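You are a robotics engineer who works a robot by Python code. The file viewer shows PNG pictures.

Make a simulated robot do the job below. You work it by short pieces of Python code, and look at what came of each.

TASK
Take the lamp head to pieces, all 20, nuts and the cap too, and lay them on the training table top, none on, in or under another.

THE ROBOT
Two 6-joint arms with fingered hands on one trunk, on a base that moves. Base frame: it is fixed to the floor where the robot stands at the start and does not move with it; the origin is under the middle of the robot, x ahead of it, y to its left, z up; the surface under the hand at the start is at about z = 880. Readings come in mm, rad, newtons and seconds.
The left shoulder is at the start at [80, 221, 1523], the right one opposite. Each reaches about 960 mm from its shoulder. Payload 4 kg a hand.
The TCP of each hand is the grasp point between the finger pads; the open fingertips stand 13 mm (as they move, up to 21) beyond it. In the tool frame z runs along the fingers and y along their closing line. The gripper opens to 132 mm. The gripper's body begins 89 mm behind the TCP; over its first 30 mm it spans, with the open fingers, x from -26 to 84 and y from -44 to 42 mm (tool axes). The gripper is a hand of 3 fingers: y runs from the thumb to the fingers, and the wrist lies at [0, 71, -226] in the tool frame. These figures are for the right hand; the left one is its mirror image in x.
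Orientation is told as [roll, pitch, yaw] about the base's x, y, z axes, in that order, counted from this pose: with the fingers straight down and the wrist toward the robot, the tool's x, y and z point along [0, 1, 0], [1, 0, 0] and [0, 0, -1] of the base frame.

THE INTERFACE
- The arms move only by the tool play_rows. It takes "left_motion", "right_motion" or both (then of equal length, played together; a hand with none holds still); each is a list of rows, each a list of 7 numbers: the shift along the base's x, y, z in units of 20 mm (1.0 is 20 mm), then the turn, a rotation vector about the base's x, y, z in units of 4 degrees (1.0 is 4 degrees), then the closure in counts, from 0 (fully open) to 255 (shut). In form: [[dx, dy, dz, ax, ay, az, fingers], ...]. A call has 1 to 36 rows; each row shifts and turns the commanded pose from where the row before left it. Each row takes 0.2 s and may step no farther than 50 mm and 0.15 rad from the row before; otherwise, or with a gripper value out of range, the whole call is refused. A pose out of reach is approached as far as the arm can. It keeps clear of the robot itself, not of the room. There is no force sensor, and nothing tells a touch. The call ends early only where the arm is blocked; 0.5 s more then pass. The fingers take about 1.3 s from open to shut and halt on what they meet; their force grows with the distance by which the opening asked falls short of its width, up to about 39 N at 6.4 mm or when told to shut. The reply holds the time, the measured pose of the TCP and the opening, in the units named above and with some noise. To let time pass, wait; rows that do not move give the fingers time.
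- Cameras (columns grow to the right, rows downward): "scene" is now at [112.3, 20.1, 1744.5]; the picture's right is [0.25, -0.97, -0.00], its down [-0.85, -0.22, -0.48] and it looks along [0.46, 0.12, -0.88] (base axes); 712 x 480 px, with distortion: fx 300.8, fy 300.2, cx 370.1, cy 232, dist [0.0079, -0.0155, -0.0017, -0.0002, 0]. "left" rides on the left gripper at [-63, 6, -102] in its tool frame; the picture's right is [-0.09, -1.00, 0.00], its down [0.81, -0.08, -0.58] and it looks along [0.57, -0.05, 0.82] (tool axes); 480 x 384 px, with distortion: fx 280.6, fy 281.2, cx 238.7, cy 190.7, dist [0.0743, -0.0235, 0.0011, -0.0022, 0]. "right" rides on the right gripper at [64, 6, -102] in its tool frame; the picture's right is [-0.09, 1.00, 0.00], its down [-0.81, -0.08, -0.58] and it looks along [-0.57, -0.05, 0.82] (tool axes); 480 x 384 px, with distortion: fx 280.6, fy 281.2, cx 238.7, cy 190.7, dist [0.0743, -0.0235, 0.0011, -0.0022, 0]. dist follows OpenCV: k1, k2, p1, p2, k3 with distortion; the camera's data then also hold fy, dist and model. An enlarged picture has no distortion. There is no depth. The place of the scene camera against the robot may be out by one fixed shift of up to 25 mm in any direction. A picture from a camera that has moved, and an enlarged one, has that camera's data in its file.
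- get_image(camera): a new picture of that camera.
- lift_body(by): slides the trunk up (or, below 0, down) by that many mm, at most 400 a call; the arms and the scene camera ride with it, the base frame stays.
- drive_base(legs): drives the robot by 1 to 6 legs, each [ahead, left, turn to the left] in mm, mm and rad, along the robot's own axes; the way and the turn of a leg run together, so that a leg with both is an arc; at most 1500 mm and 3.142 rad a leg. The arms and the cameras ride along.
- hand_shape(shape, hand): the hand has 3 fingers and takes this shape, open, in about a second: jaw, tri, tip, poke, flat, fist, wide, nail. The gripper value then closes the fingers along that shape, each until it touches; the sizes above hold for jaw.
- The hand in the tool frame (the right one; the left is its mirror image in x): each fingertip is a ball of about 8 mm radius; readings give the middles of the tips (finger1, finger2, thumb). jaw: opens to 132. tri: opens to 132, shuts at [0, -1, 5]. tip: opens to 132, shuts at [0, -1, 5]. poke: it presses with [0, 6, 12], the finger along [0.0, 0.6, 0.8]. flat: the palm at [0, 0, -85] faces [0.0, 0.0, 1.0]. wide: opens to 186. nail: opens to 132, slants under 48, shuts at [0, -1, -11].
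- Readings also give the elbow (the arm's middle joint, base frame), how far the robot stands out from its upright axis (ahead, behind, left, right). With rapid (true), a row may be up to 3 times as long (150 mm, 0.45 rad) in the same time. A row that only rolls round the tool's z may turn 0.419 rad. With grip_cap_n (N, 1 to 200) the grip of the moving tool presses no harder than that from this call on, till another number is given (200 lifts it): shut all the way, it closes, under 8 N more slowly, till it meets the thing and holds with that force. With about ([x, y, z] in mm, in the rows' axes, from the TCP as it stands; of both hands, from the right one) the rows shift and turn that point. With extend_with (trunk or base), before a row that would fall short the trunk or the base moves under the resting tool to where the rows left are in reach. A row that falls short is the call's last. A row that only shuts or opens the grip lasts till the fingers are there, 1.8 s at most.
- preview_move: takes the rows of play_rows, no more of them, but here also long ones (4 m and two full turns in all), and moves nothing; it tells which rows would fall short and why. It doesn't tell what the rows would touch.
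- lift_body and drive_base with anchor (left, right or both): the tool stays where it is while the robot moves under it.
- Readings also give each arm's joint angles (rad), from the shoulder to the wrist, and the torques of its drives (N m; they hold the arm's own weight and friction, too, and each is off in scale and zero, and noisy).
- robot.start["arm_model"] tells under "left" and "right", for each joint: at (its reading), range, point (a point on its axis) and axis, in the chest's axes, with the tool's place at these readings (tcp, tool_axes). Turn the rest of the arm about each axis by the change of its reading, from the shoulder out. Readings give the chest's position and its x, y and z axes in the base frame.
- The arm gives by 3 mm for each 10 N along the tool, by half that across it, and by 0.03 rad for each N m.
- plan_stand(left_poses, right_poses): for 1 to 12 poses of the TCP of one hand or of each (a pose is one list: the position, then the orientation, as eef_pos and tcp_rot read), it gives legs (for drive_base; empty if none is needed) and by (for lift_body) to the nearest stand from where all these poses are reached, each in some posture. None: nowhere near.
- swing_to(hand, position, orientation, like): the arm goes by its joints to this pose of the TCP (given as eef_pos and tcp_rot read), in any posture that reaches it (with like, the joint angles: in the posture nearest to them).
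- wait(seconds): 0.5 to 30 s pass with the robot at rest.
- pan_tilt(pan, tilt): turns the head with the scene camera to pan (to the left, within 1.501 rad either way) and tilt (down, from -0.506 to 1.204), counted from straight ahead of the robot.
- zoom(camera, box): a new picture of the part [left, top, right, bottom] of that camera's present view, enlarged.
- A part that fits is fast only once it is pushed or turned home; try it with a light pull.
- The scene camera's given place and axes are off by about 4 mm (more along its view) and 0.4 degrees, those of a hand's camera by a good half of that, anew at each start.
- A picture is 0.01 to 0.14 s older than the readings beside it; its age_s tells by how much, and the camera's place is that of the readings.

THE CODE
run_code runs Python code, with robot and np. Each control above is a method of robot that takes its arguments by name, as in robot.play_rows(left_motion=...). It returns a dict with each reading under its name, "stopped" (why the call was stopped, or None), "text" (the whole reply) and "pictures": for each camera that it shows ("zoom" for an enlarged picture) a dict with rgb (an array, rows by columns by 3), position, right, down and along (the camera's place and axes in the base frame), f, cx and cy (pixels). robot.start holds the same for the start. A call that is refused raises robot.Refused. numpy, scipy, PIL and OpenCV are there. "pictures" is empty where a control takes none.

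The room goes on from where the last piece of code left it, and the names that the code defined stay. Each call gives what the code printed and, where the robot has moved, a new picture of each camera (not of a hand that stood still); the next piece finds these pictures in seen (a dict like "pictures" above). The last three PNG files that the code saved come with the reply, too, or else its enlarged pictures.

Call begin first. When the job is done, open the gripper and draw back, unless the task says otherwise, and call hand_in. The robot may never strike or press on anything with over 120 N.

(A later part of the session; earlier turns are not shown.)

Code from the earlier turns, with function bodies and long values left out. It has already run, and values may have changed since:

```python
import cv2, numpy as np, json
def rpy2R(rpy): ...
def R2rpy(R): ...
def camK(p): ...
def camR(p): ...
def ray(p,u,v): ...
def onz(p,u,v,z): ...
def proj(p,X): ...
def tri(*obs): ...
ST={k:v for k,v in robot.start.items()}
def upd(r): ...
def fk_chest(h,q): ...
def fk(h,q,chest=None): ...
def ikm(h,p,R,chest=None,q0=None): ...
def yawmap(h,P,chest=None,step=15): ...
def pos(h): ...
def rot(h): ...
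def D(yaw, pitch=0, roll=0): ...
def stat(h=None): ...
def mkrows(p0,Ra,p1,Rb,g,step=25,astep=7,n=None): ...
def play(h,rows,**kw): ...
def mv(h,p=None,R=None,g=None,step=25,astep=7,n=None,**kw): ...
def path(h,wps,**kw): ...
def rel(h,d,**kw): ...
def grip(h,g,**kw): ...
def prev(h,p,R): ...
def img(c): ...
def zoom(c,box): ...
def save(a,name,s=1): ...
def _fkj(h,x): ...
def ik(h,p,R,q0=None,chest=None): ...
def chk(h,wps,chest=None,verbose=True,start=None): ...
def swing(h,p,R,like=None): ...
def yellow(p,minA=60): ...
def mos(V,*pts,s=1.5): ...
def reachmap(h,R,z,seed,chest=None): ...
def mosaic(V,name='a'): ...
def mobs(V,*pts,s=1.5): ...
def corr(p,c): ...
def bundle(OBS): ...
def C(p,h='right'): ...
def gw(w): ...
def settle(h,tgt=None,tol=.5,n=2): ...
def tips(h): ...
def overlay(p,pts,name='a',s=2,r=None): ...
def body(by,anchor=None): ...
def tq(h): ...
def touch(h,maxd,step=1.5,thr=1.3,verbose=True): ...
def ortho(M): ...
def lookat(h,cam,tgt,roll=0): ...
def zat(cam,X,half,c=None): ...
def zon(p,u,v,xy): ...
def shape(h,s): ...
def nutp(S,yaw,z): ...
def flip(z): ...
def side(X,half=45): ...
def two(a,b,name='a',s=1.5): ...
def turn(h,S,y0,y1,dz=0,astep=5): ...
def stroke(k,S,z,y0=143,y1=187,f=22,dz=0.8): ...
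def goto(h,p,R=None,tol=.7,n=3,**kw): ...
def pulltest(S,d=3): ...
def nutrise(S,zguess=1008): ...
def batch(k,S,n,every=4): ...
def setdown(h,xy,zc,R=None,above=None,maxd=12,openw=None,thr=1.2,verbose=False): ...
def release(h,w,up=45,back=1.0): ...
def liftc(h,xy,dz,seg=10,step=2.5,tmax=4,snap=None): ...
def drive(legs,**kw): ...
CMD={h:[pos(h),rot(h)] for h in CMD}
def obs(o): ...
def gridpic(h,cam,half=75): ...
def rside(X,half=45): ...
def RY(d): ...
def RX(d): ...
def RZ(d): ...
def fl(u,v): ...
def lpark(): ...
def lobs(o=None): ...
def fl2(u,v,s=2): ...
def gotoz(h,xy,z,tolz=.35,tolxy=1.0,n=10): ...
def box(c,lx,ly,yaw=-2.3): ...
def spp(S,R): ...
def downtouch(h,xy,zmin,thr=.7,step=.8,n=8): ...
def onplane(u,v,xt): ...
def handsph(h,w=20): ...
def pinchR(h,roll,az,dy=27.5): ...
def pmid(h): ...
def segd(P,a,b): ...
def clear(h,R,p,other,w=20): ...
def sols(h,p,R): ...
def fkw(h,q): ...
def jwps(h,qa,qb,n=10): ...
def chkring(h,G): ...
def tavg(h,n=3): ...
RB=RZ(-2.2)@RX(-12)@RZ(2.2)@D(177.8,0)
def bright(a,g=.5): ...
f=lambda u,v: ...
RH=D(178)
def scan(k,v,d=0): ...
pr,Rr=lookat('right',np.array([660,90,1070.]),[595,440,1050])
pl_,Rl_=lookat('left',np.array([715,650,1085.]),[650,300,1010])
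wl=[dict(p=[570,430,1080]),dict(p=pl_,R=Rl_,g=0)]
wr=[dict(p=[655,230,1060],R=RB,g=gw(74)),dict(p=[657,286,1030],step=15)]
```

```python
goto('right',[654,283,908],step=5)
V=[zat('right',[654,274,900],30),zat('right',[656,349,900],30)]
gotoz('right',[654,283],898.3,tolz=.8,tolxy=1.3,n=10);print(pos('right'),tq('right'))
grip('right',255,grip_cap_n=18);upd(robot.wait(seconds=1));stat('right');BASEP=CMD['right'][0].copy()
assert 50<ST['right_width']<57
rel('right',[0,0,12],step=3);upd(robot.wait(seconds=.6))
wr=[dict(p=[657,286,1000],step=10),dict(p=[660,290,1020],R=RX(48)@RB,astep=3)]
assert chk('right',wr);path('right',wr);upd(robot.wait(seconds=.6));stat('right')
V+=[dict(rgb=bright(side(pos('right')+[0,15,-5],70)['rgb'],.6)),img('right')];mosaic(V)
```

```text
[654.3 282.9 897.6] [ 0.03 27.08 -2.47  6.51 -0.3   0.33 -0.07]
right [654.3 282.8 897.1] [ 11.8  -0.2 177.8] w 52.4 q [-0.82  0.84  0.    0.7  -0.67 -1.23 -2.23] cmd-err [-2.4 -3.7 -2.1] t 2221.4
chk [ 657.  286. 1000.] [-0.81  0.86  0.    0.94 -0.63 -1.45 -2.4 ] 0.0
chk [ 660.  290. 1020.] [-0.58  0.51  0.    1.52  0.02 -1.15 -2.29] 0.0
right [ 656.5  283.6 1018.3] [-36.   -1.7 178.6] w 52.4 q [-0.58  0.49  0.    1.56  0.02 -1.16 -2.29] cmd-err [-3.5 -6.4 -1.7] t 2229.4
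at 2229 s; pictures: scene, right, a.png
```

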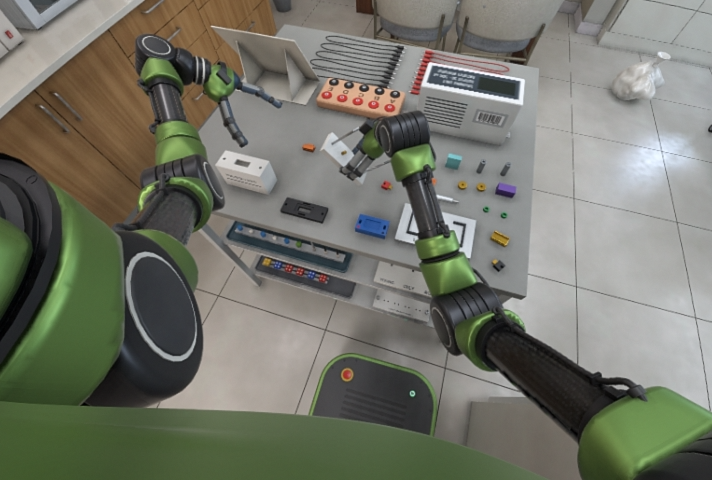

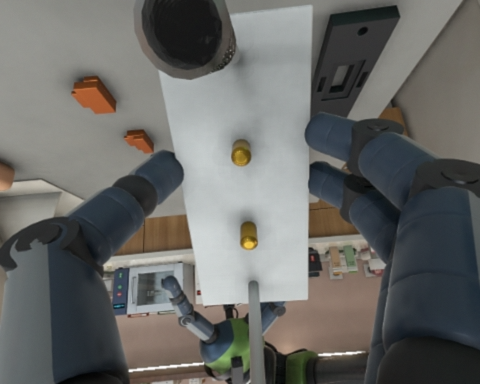

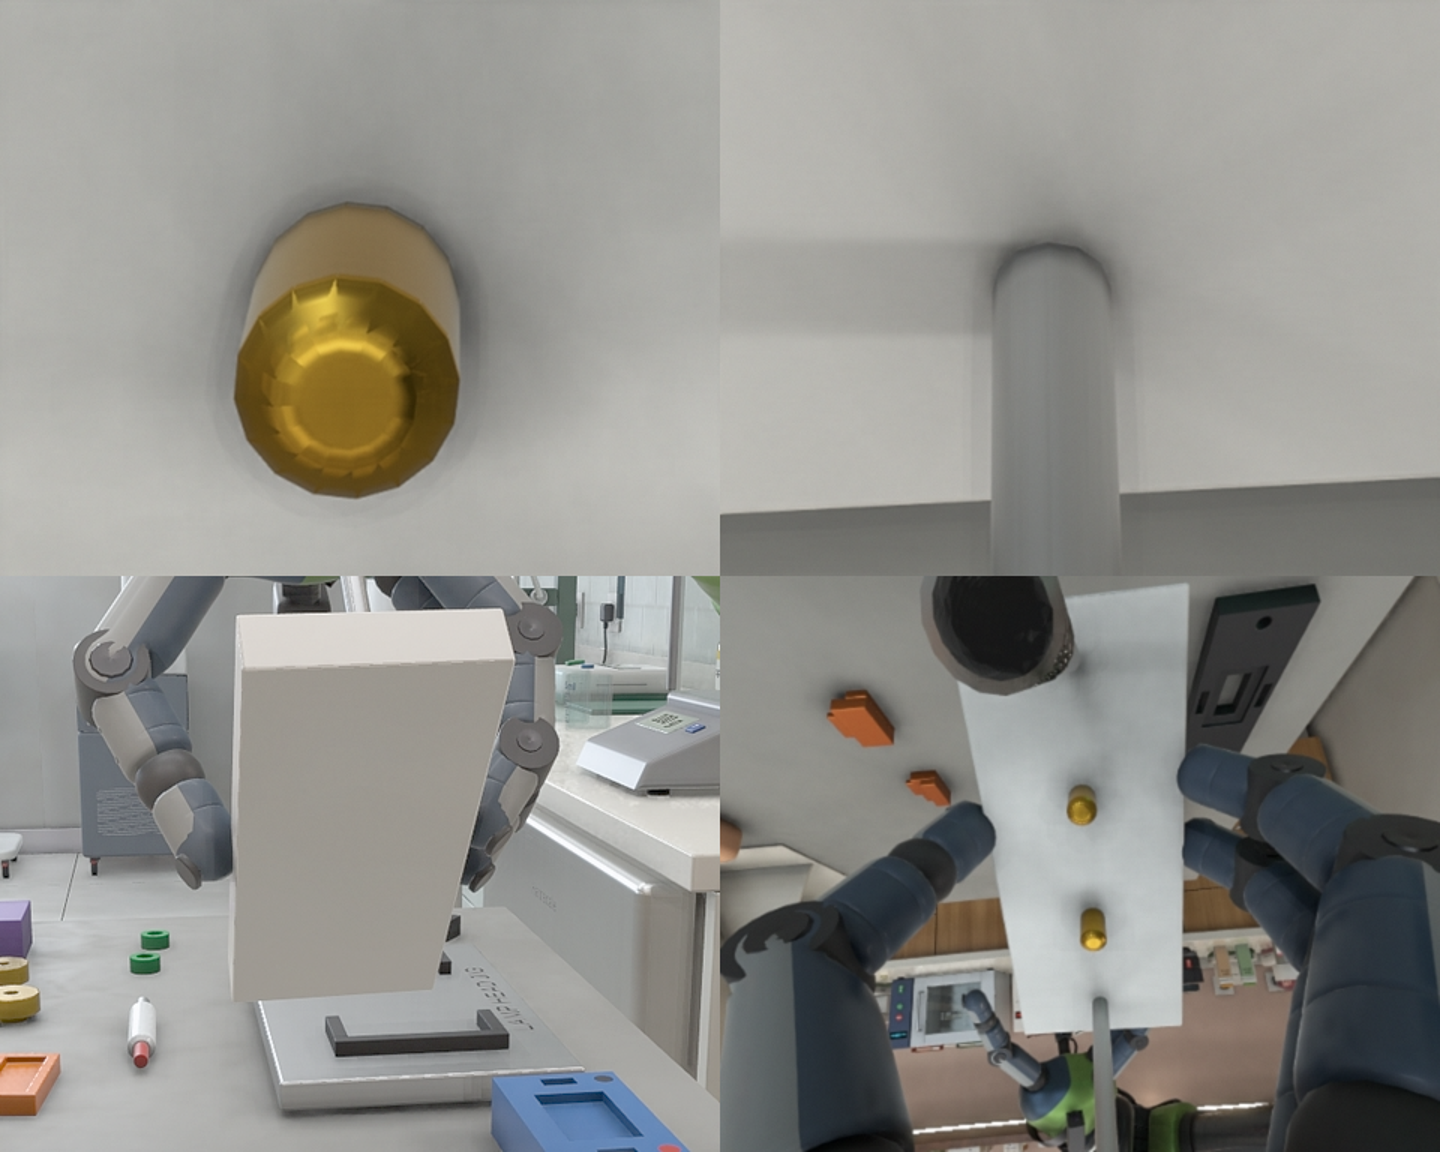

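```python
wr=[dict(p=[657,286,1000],R=RB,astep=3),dict(p=[657,290,950],step=10)]
assert chk('right',wr,verbose=False);path('right',wr)
setdown('right',[657,290],898.5,thr=2.0,maxd=12);stat('right')
rel('right',[0,0,1]);grip('right',gw(72));upd(robot.wait(seconds=.8))
rel('right',[0,0,20],step=4);rel('right',[0,0,120],step=12);upd(robot.wait(seconds=.5))
wr=[dict(p=[640,60,1060],R=D(175))]
assert chk('right',wr,verbose=False);path('right',wr)
wl=[dict(p=[770,520,1040],R=RX(-15)@D(175)),dict(p=[790,470,935],step=12,g=gw(90))]
assert chk('left',wl);path('left',wl);upd(robot.wait(seconds=.6))
save(zat('left',[790,470,886],60)['rgb'],'a',2);save(zat('left',[790,380,886],40)['rgb'],'b',2)
```

```text
setdown True 28.32 [(902.0, 899.6, 29.01), (900.5, 897.2, 28.8), (899.0, 897.0, 27.47), (897.5, 896.7, 25.65)]
right [654.  284.4 896.7] [ 11.6   0.1 178.1] w 52.8 q [-0.82  0.85  0.    0.68 -0.67 -1.22 -2.22] cmd-err [-3.  -5.6 -0.8] t 2241.3
chk [ 770.  520. 1040.] [ 0.47  0.8   0.    1.16  0.54 -1.42  2.76] 0.0
chk [790. 470. 935.] [ 0.38  0.73  0.    0.97  0.54 -1.16  2.69] 0.0
at 2256 s; pictures: scene, right, left, a.png, b.png
```

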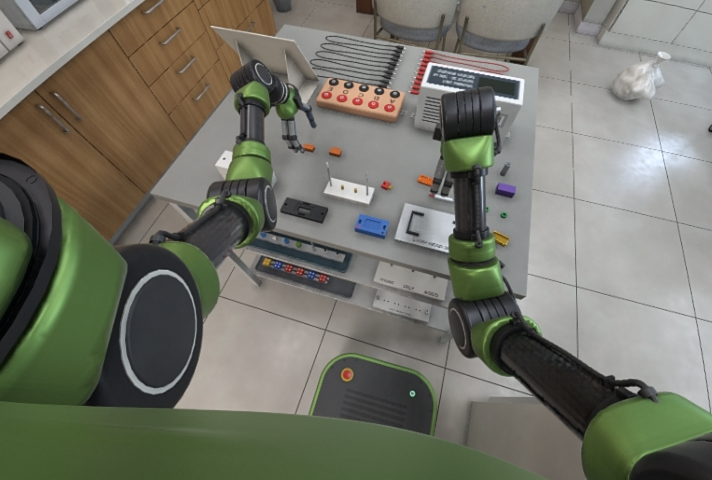

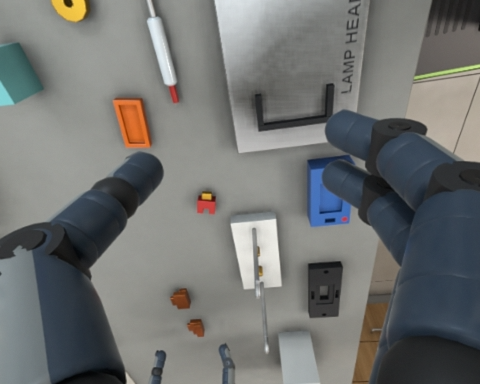

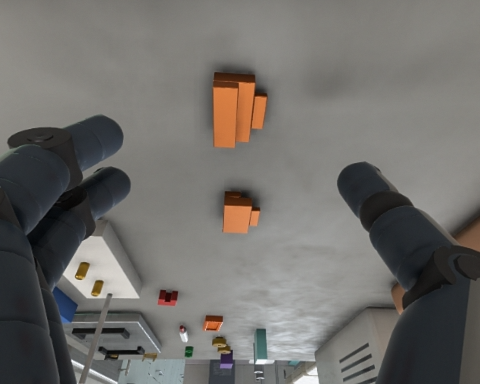

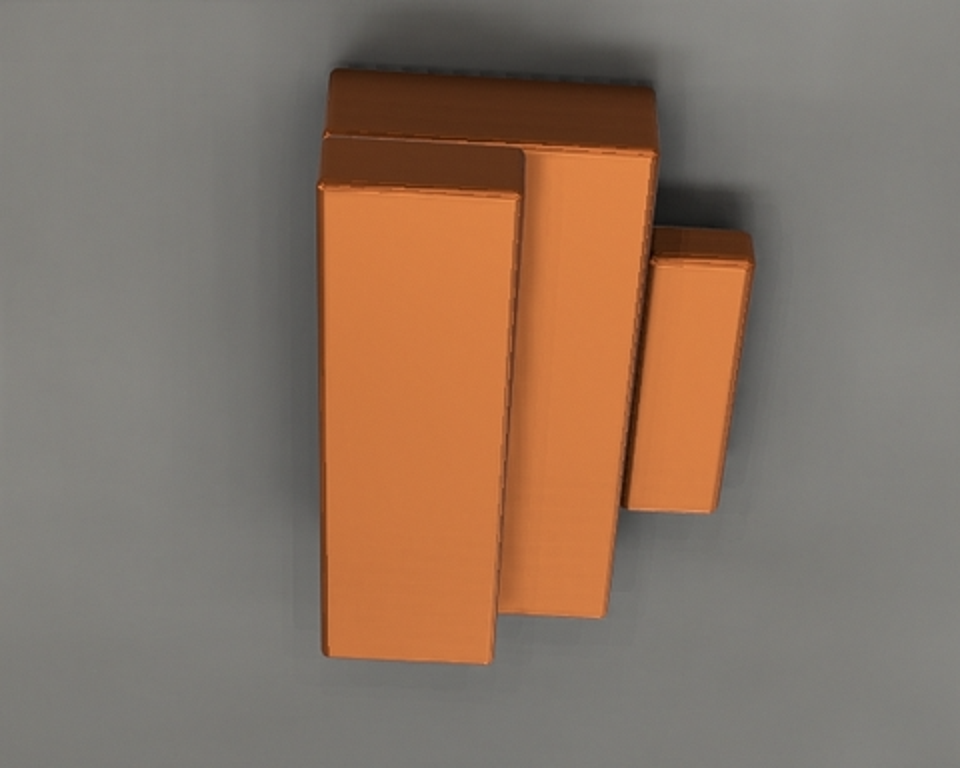

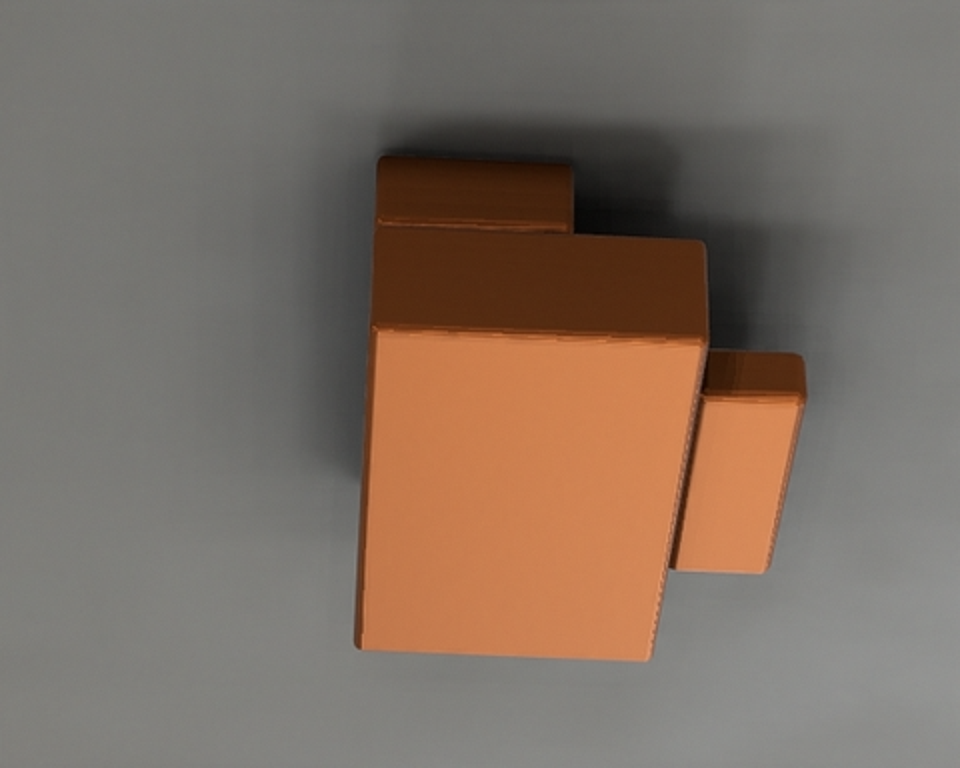

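```python
wl=[dict(p=[770,500,1060],step=15),dict(p=[560,620,1130],R=RH,g=0)]
assert chk('left',wl,verbose=False);path('left',wl)
wr=[dict(p=[620,-100,1030],R=D(163)),dict(p=[610,-170,945],R=RX(35)@D(165),g=gw(80),step=15)]
assert chk('right',wr);path('right',wr);upd(robot.wait(seconds=.6))
save(bright(zat('right',[610,-150,888],45)['rgb'],.7),'a',2)
wr=[dict(p=[680,-130,1020],step=15),dict(p=[800,-10,985],R=RX(15)@D(170),step=15)]
assert chk('right',wr);path('right',wr);upd(robot.wait(seconds=.6))
save(bright(zat('right',[830,20,903],60)['rgb'],.8),'b',2)
```

```text
chk [ 620. -100. 1030.] [-0.14  0.29  0.    2.04 -0.28 -1.68 -2.83] 0.0
chk [ 610. -170.  945.] [ 0.35  0.18  0.    1.82  0.53 -1.44 -2.93] 0.0
chk [ 680. -130. 1020.] [ 0.22  0.39  0.    1.75  0.45 -1.51 -2.76] 0.0
chk [800. -10. 985.] [-0.14  0.68  0.    1.24  0.   -1.22 -2.74] 0.0
at 2270 s; pictures: scene, right, left, a.png, b.png
```

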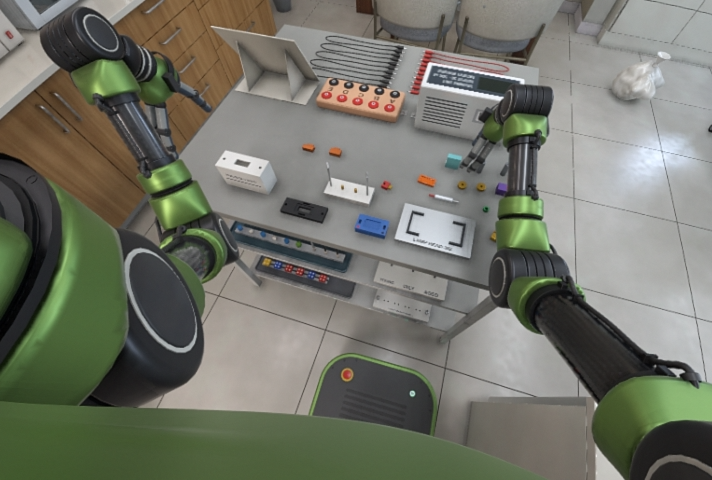

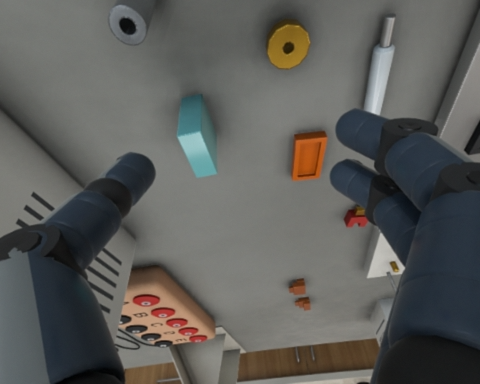

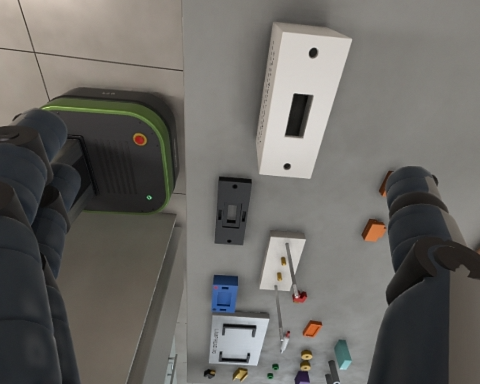

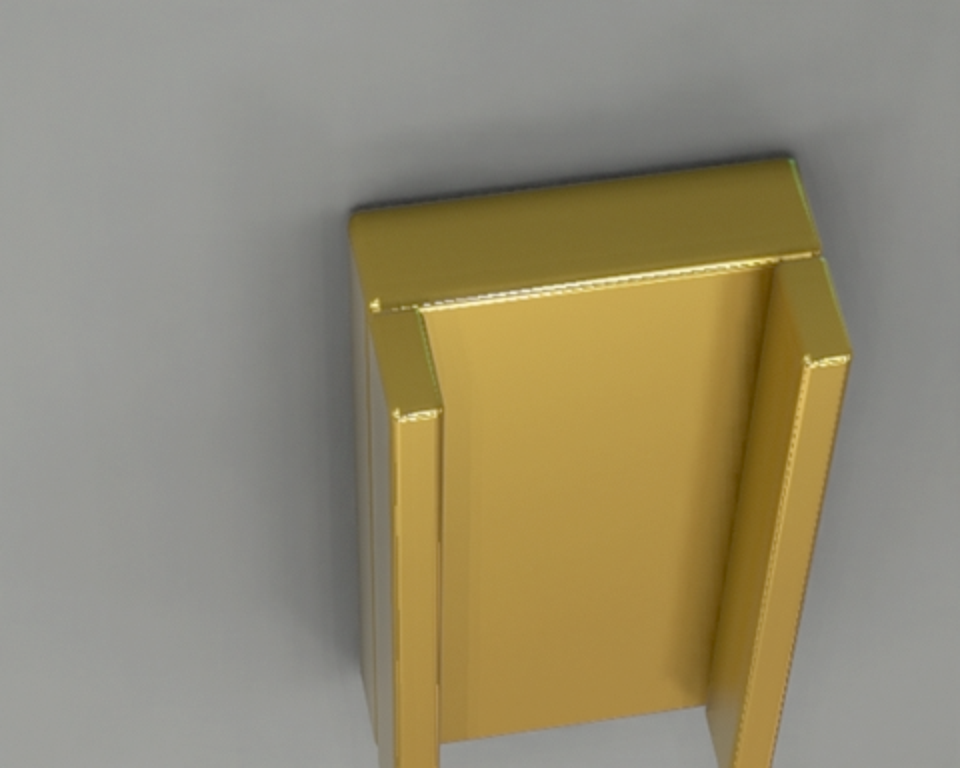

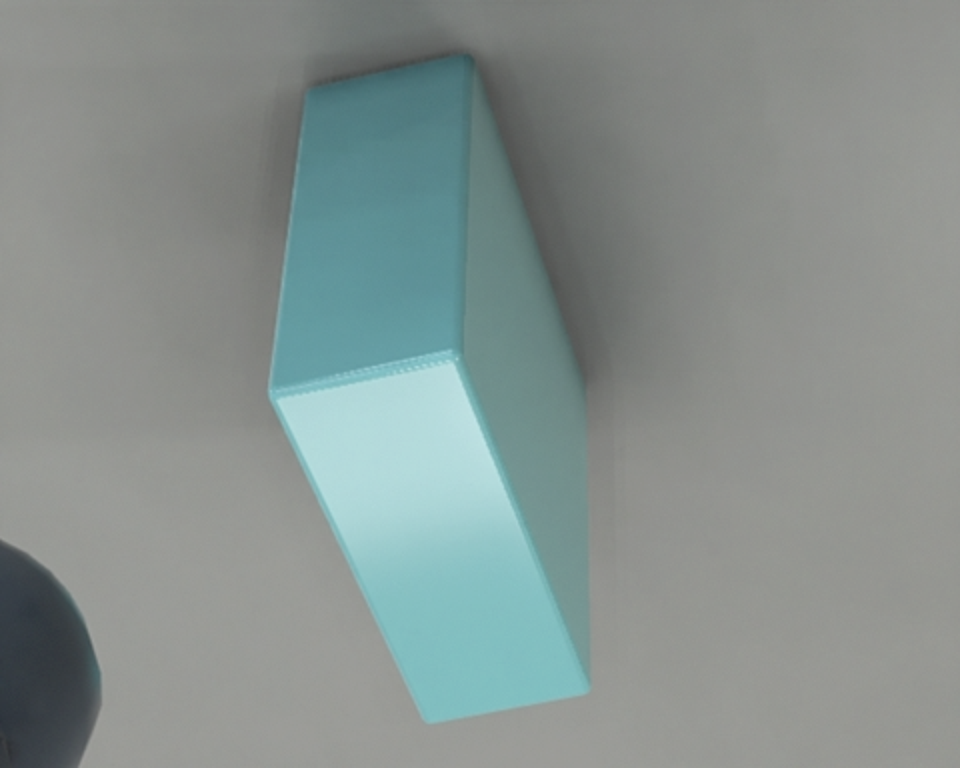

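```python
wr=[dict(p=[760,-40,1070],R=D(165),step=15),dict(p=[560,-290,1120],R=D(135),g=0)]
assert chk('right',wr,verbose=False);path('right',wr)
wl=[dict(p=[500,720,1150],R=D(185),g=0)]
assert chk('left',wl,verbose=False);path('left',wl)
upd(robot.wait(seconds=5));stat('right');stat('left')
save(zoom('scene',[200,90,550,326])['rgb'],'a',2.2)
save(zoom('scene',[400,0,712,210])['rgb'],'b',1.5)
save(zoom('scene',[180,220,560,476])['rgb'],'c',1.3)
```

```text
right [ 555.8 -296.9 1116.2] [ -0.3   0.2 135. ] w 131.8 q [ 0.29  0.39  0.    2.24 -0.33 -1.97 -2.88] cmd-err [-4.2 -6.9 -3.8] t 2281.1
left [ 502.5  722.5 1148.7] [   0.1   -0.1 -175.1] w 132.0 q [ 0.96  0.68  0.    1.81  0.56 -1.94  2.62] cmd-err [ 2.5  2.5 -1.3] t 2281.1
at 2281 s; pictures: scene, right, left, a.png, b.png, c.png
```

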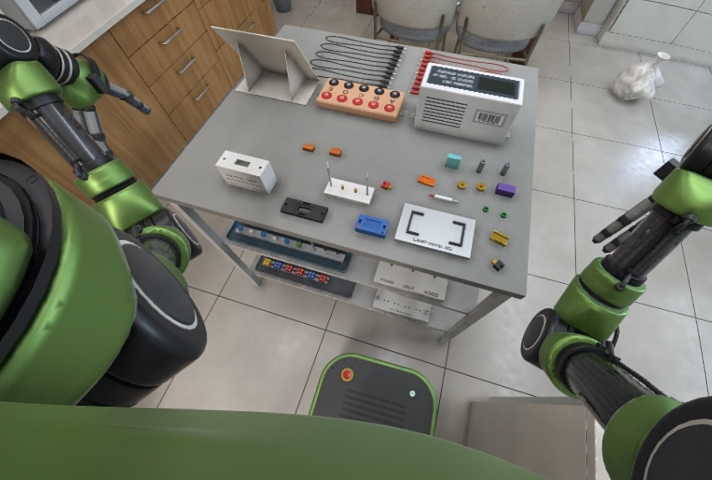

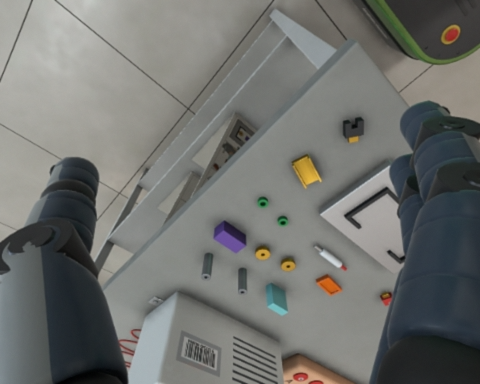

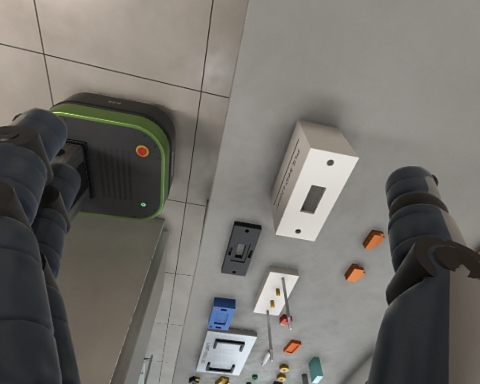

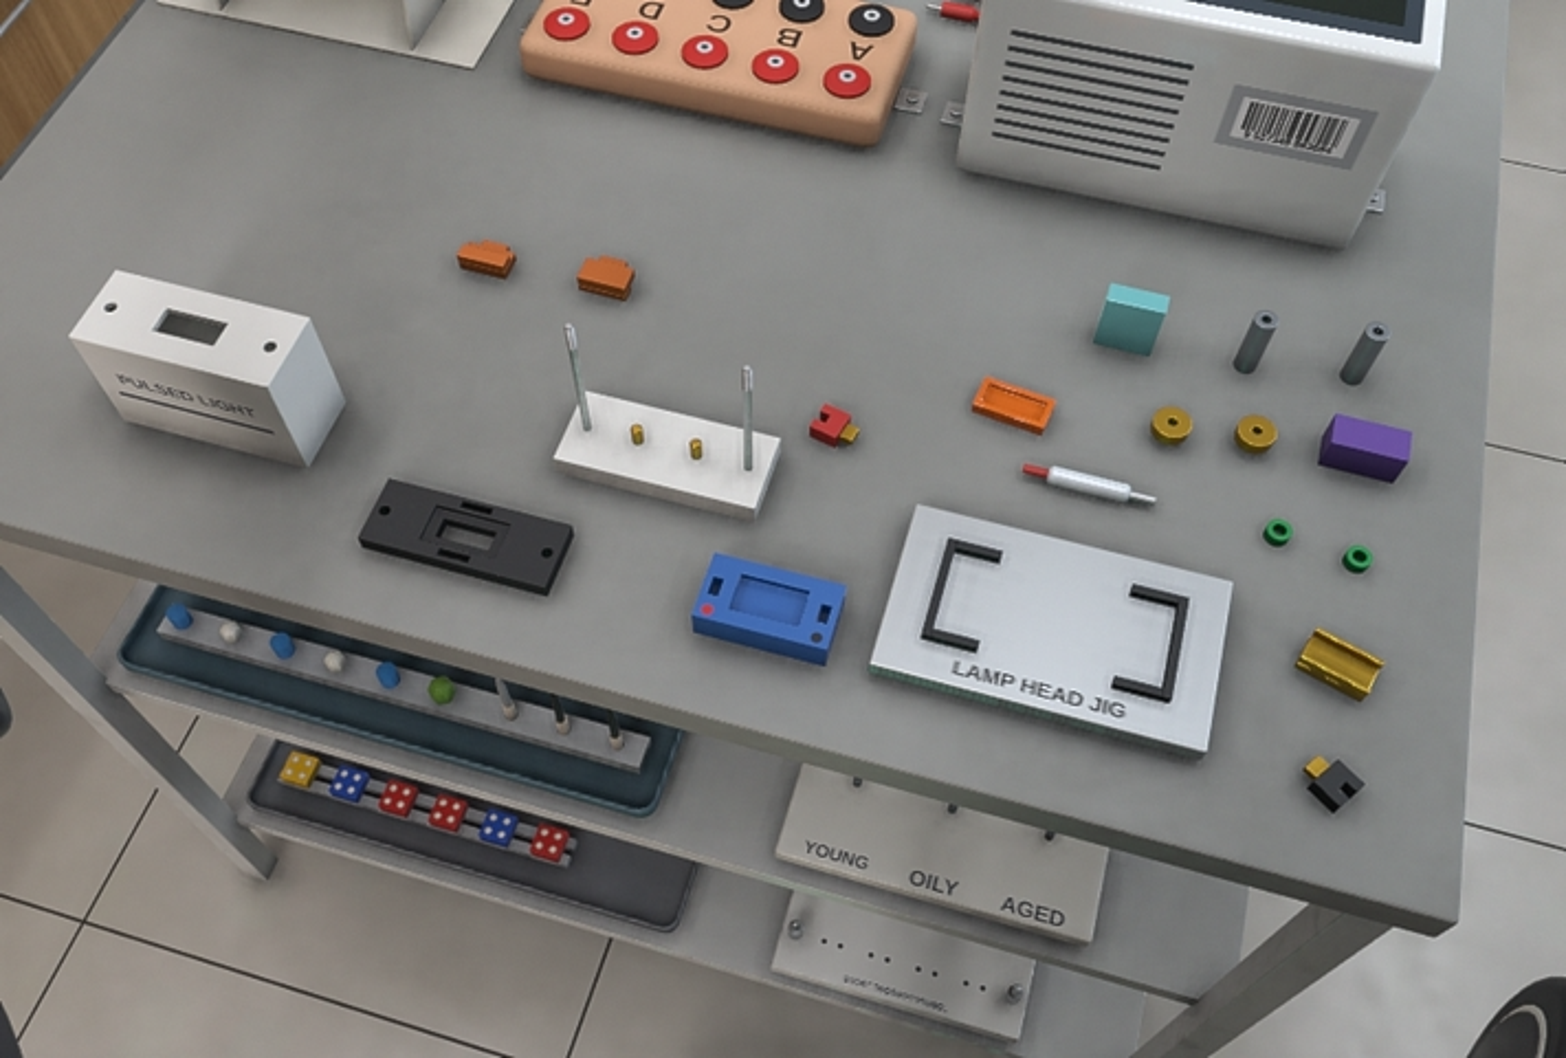

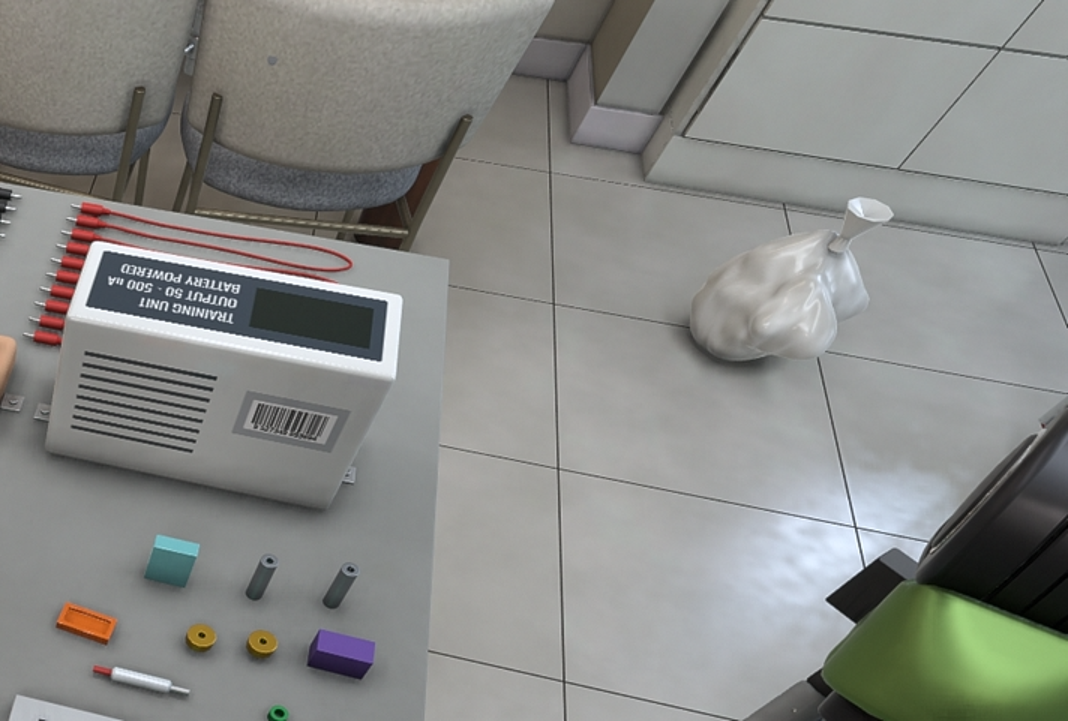

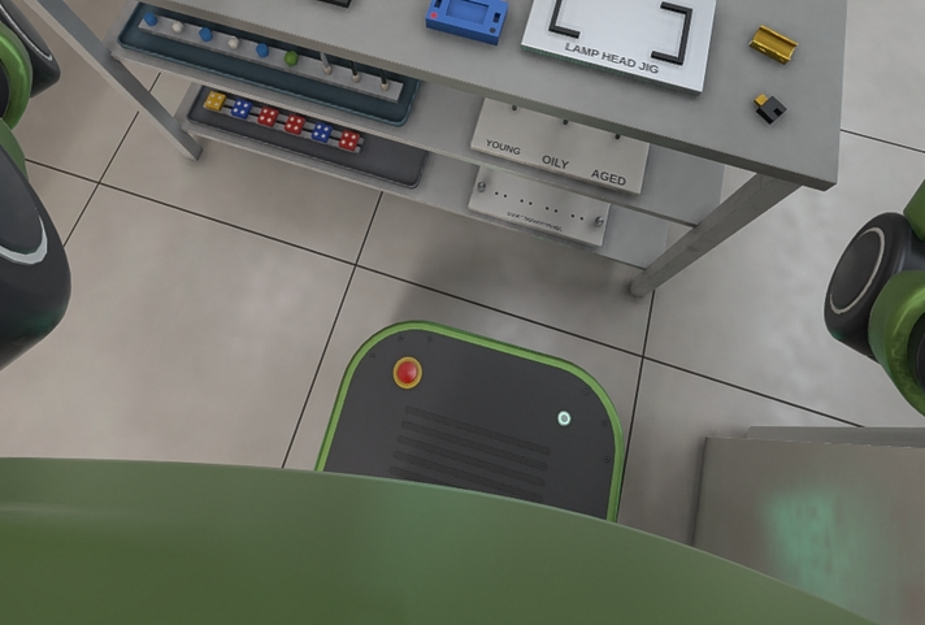

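Request:
hand_in()

```text
Handed in.
```

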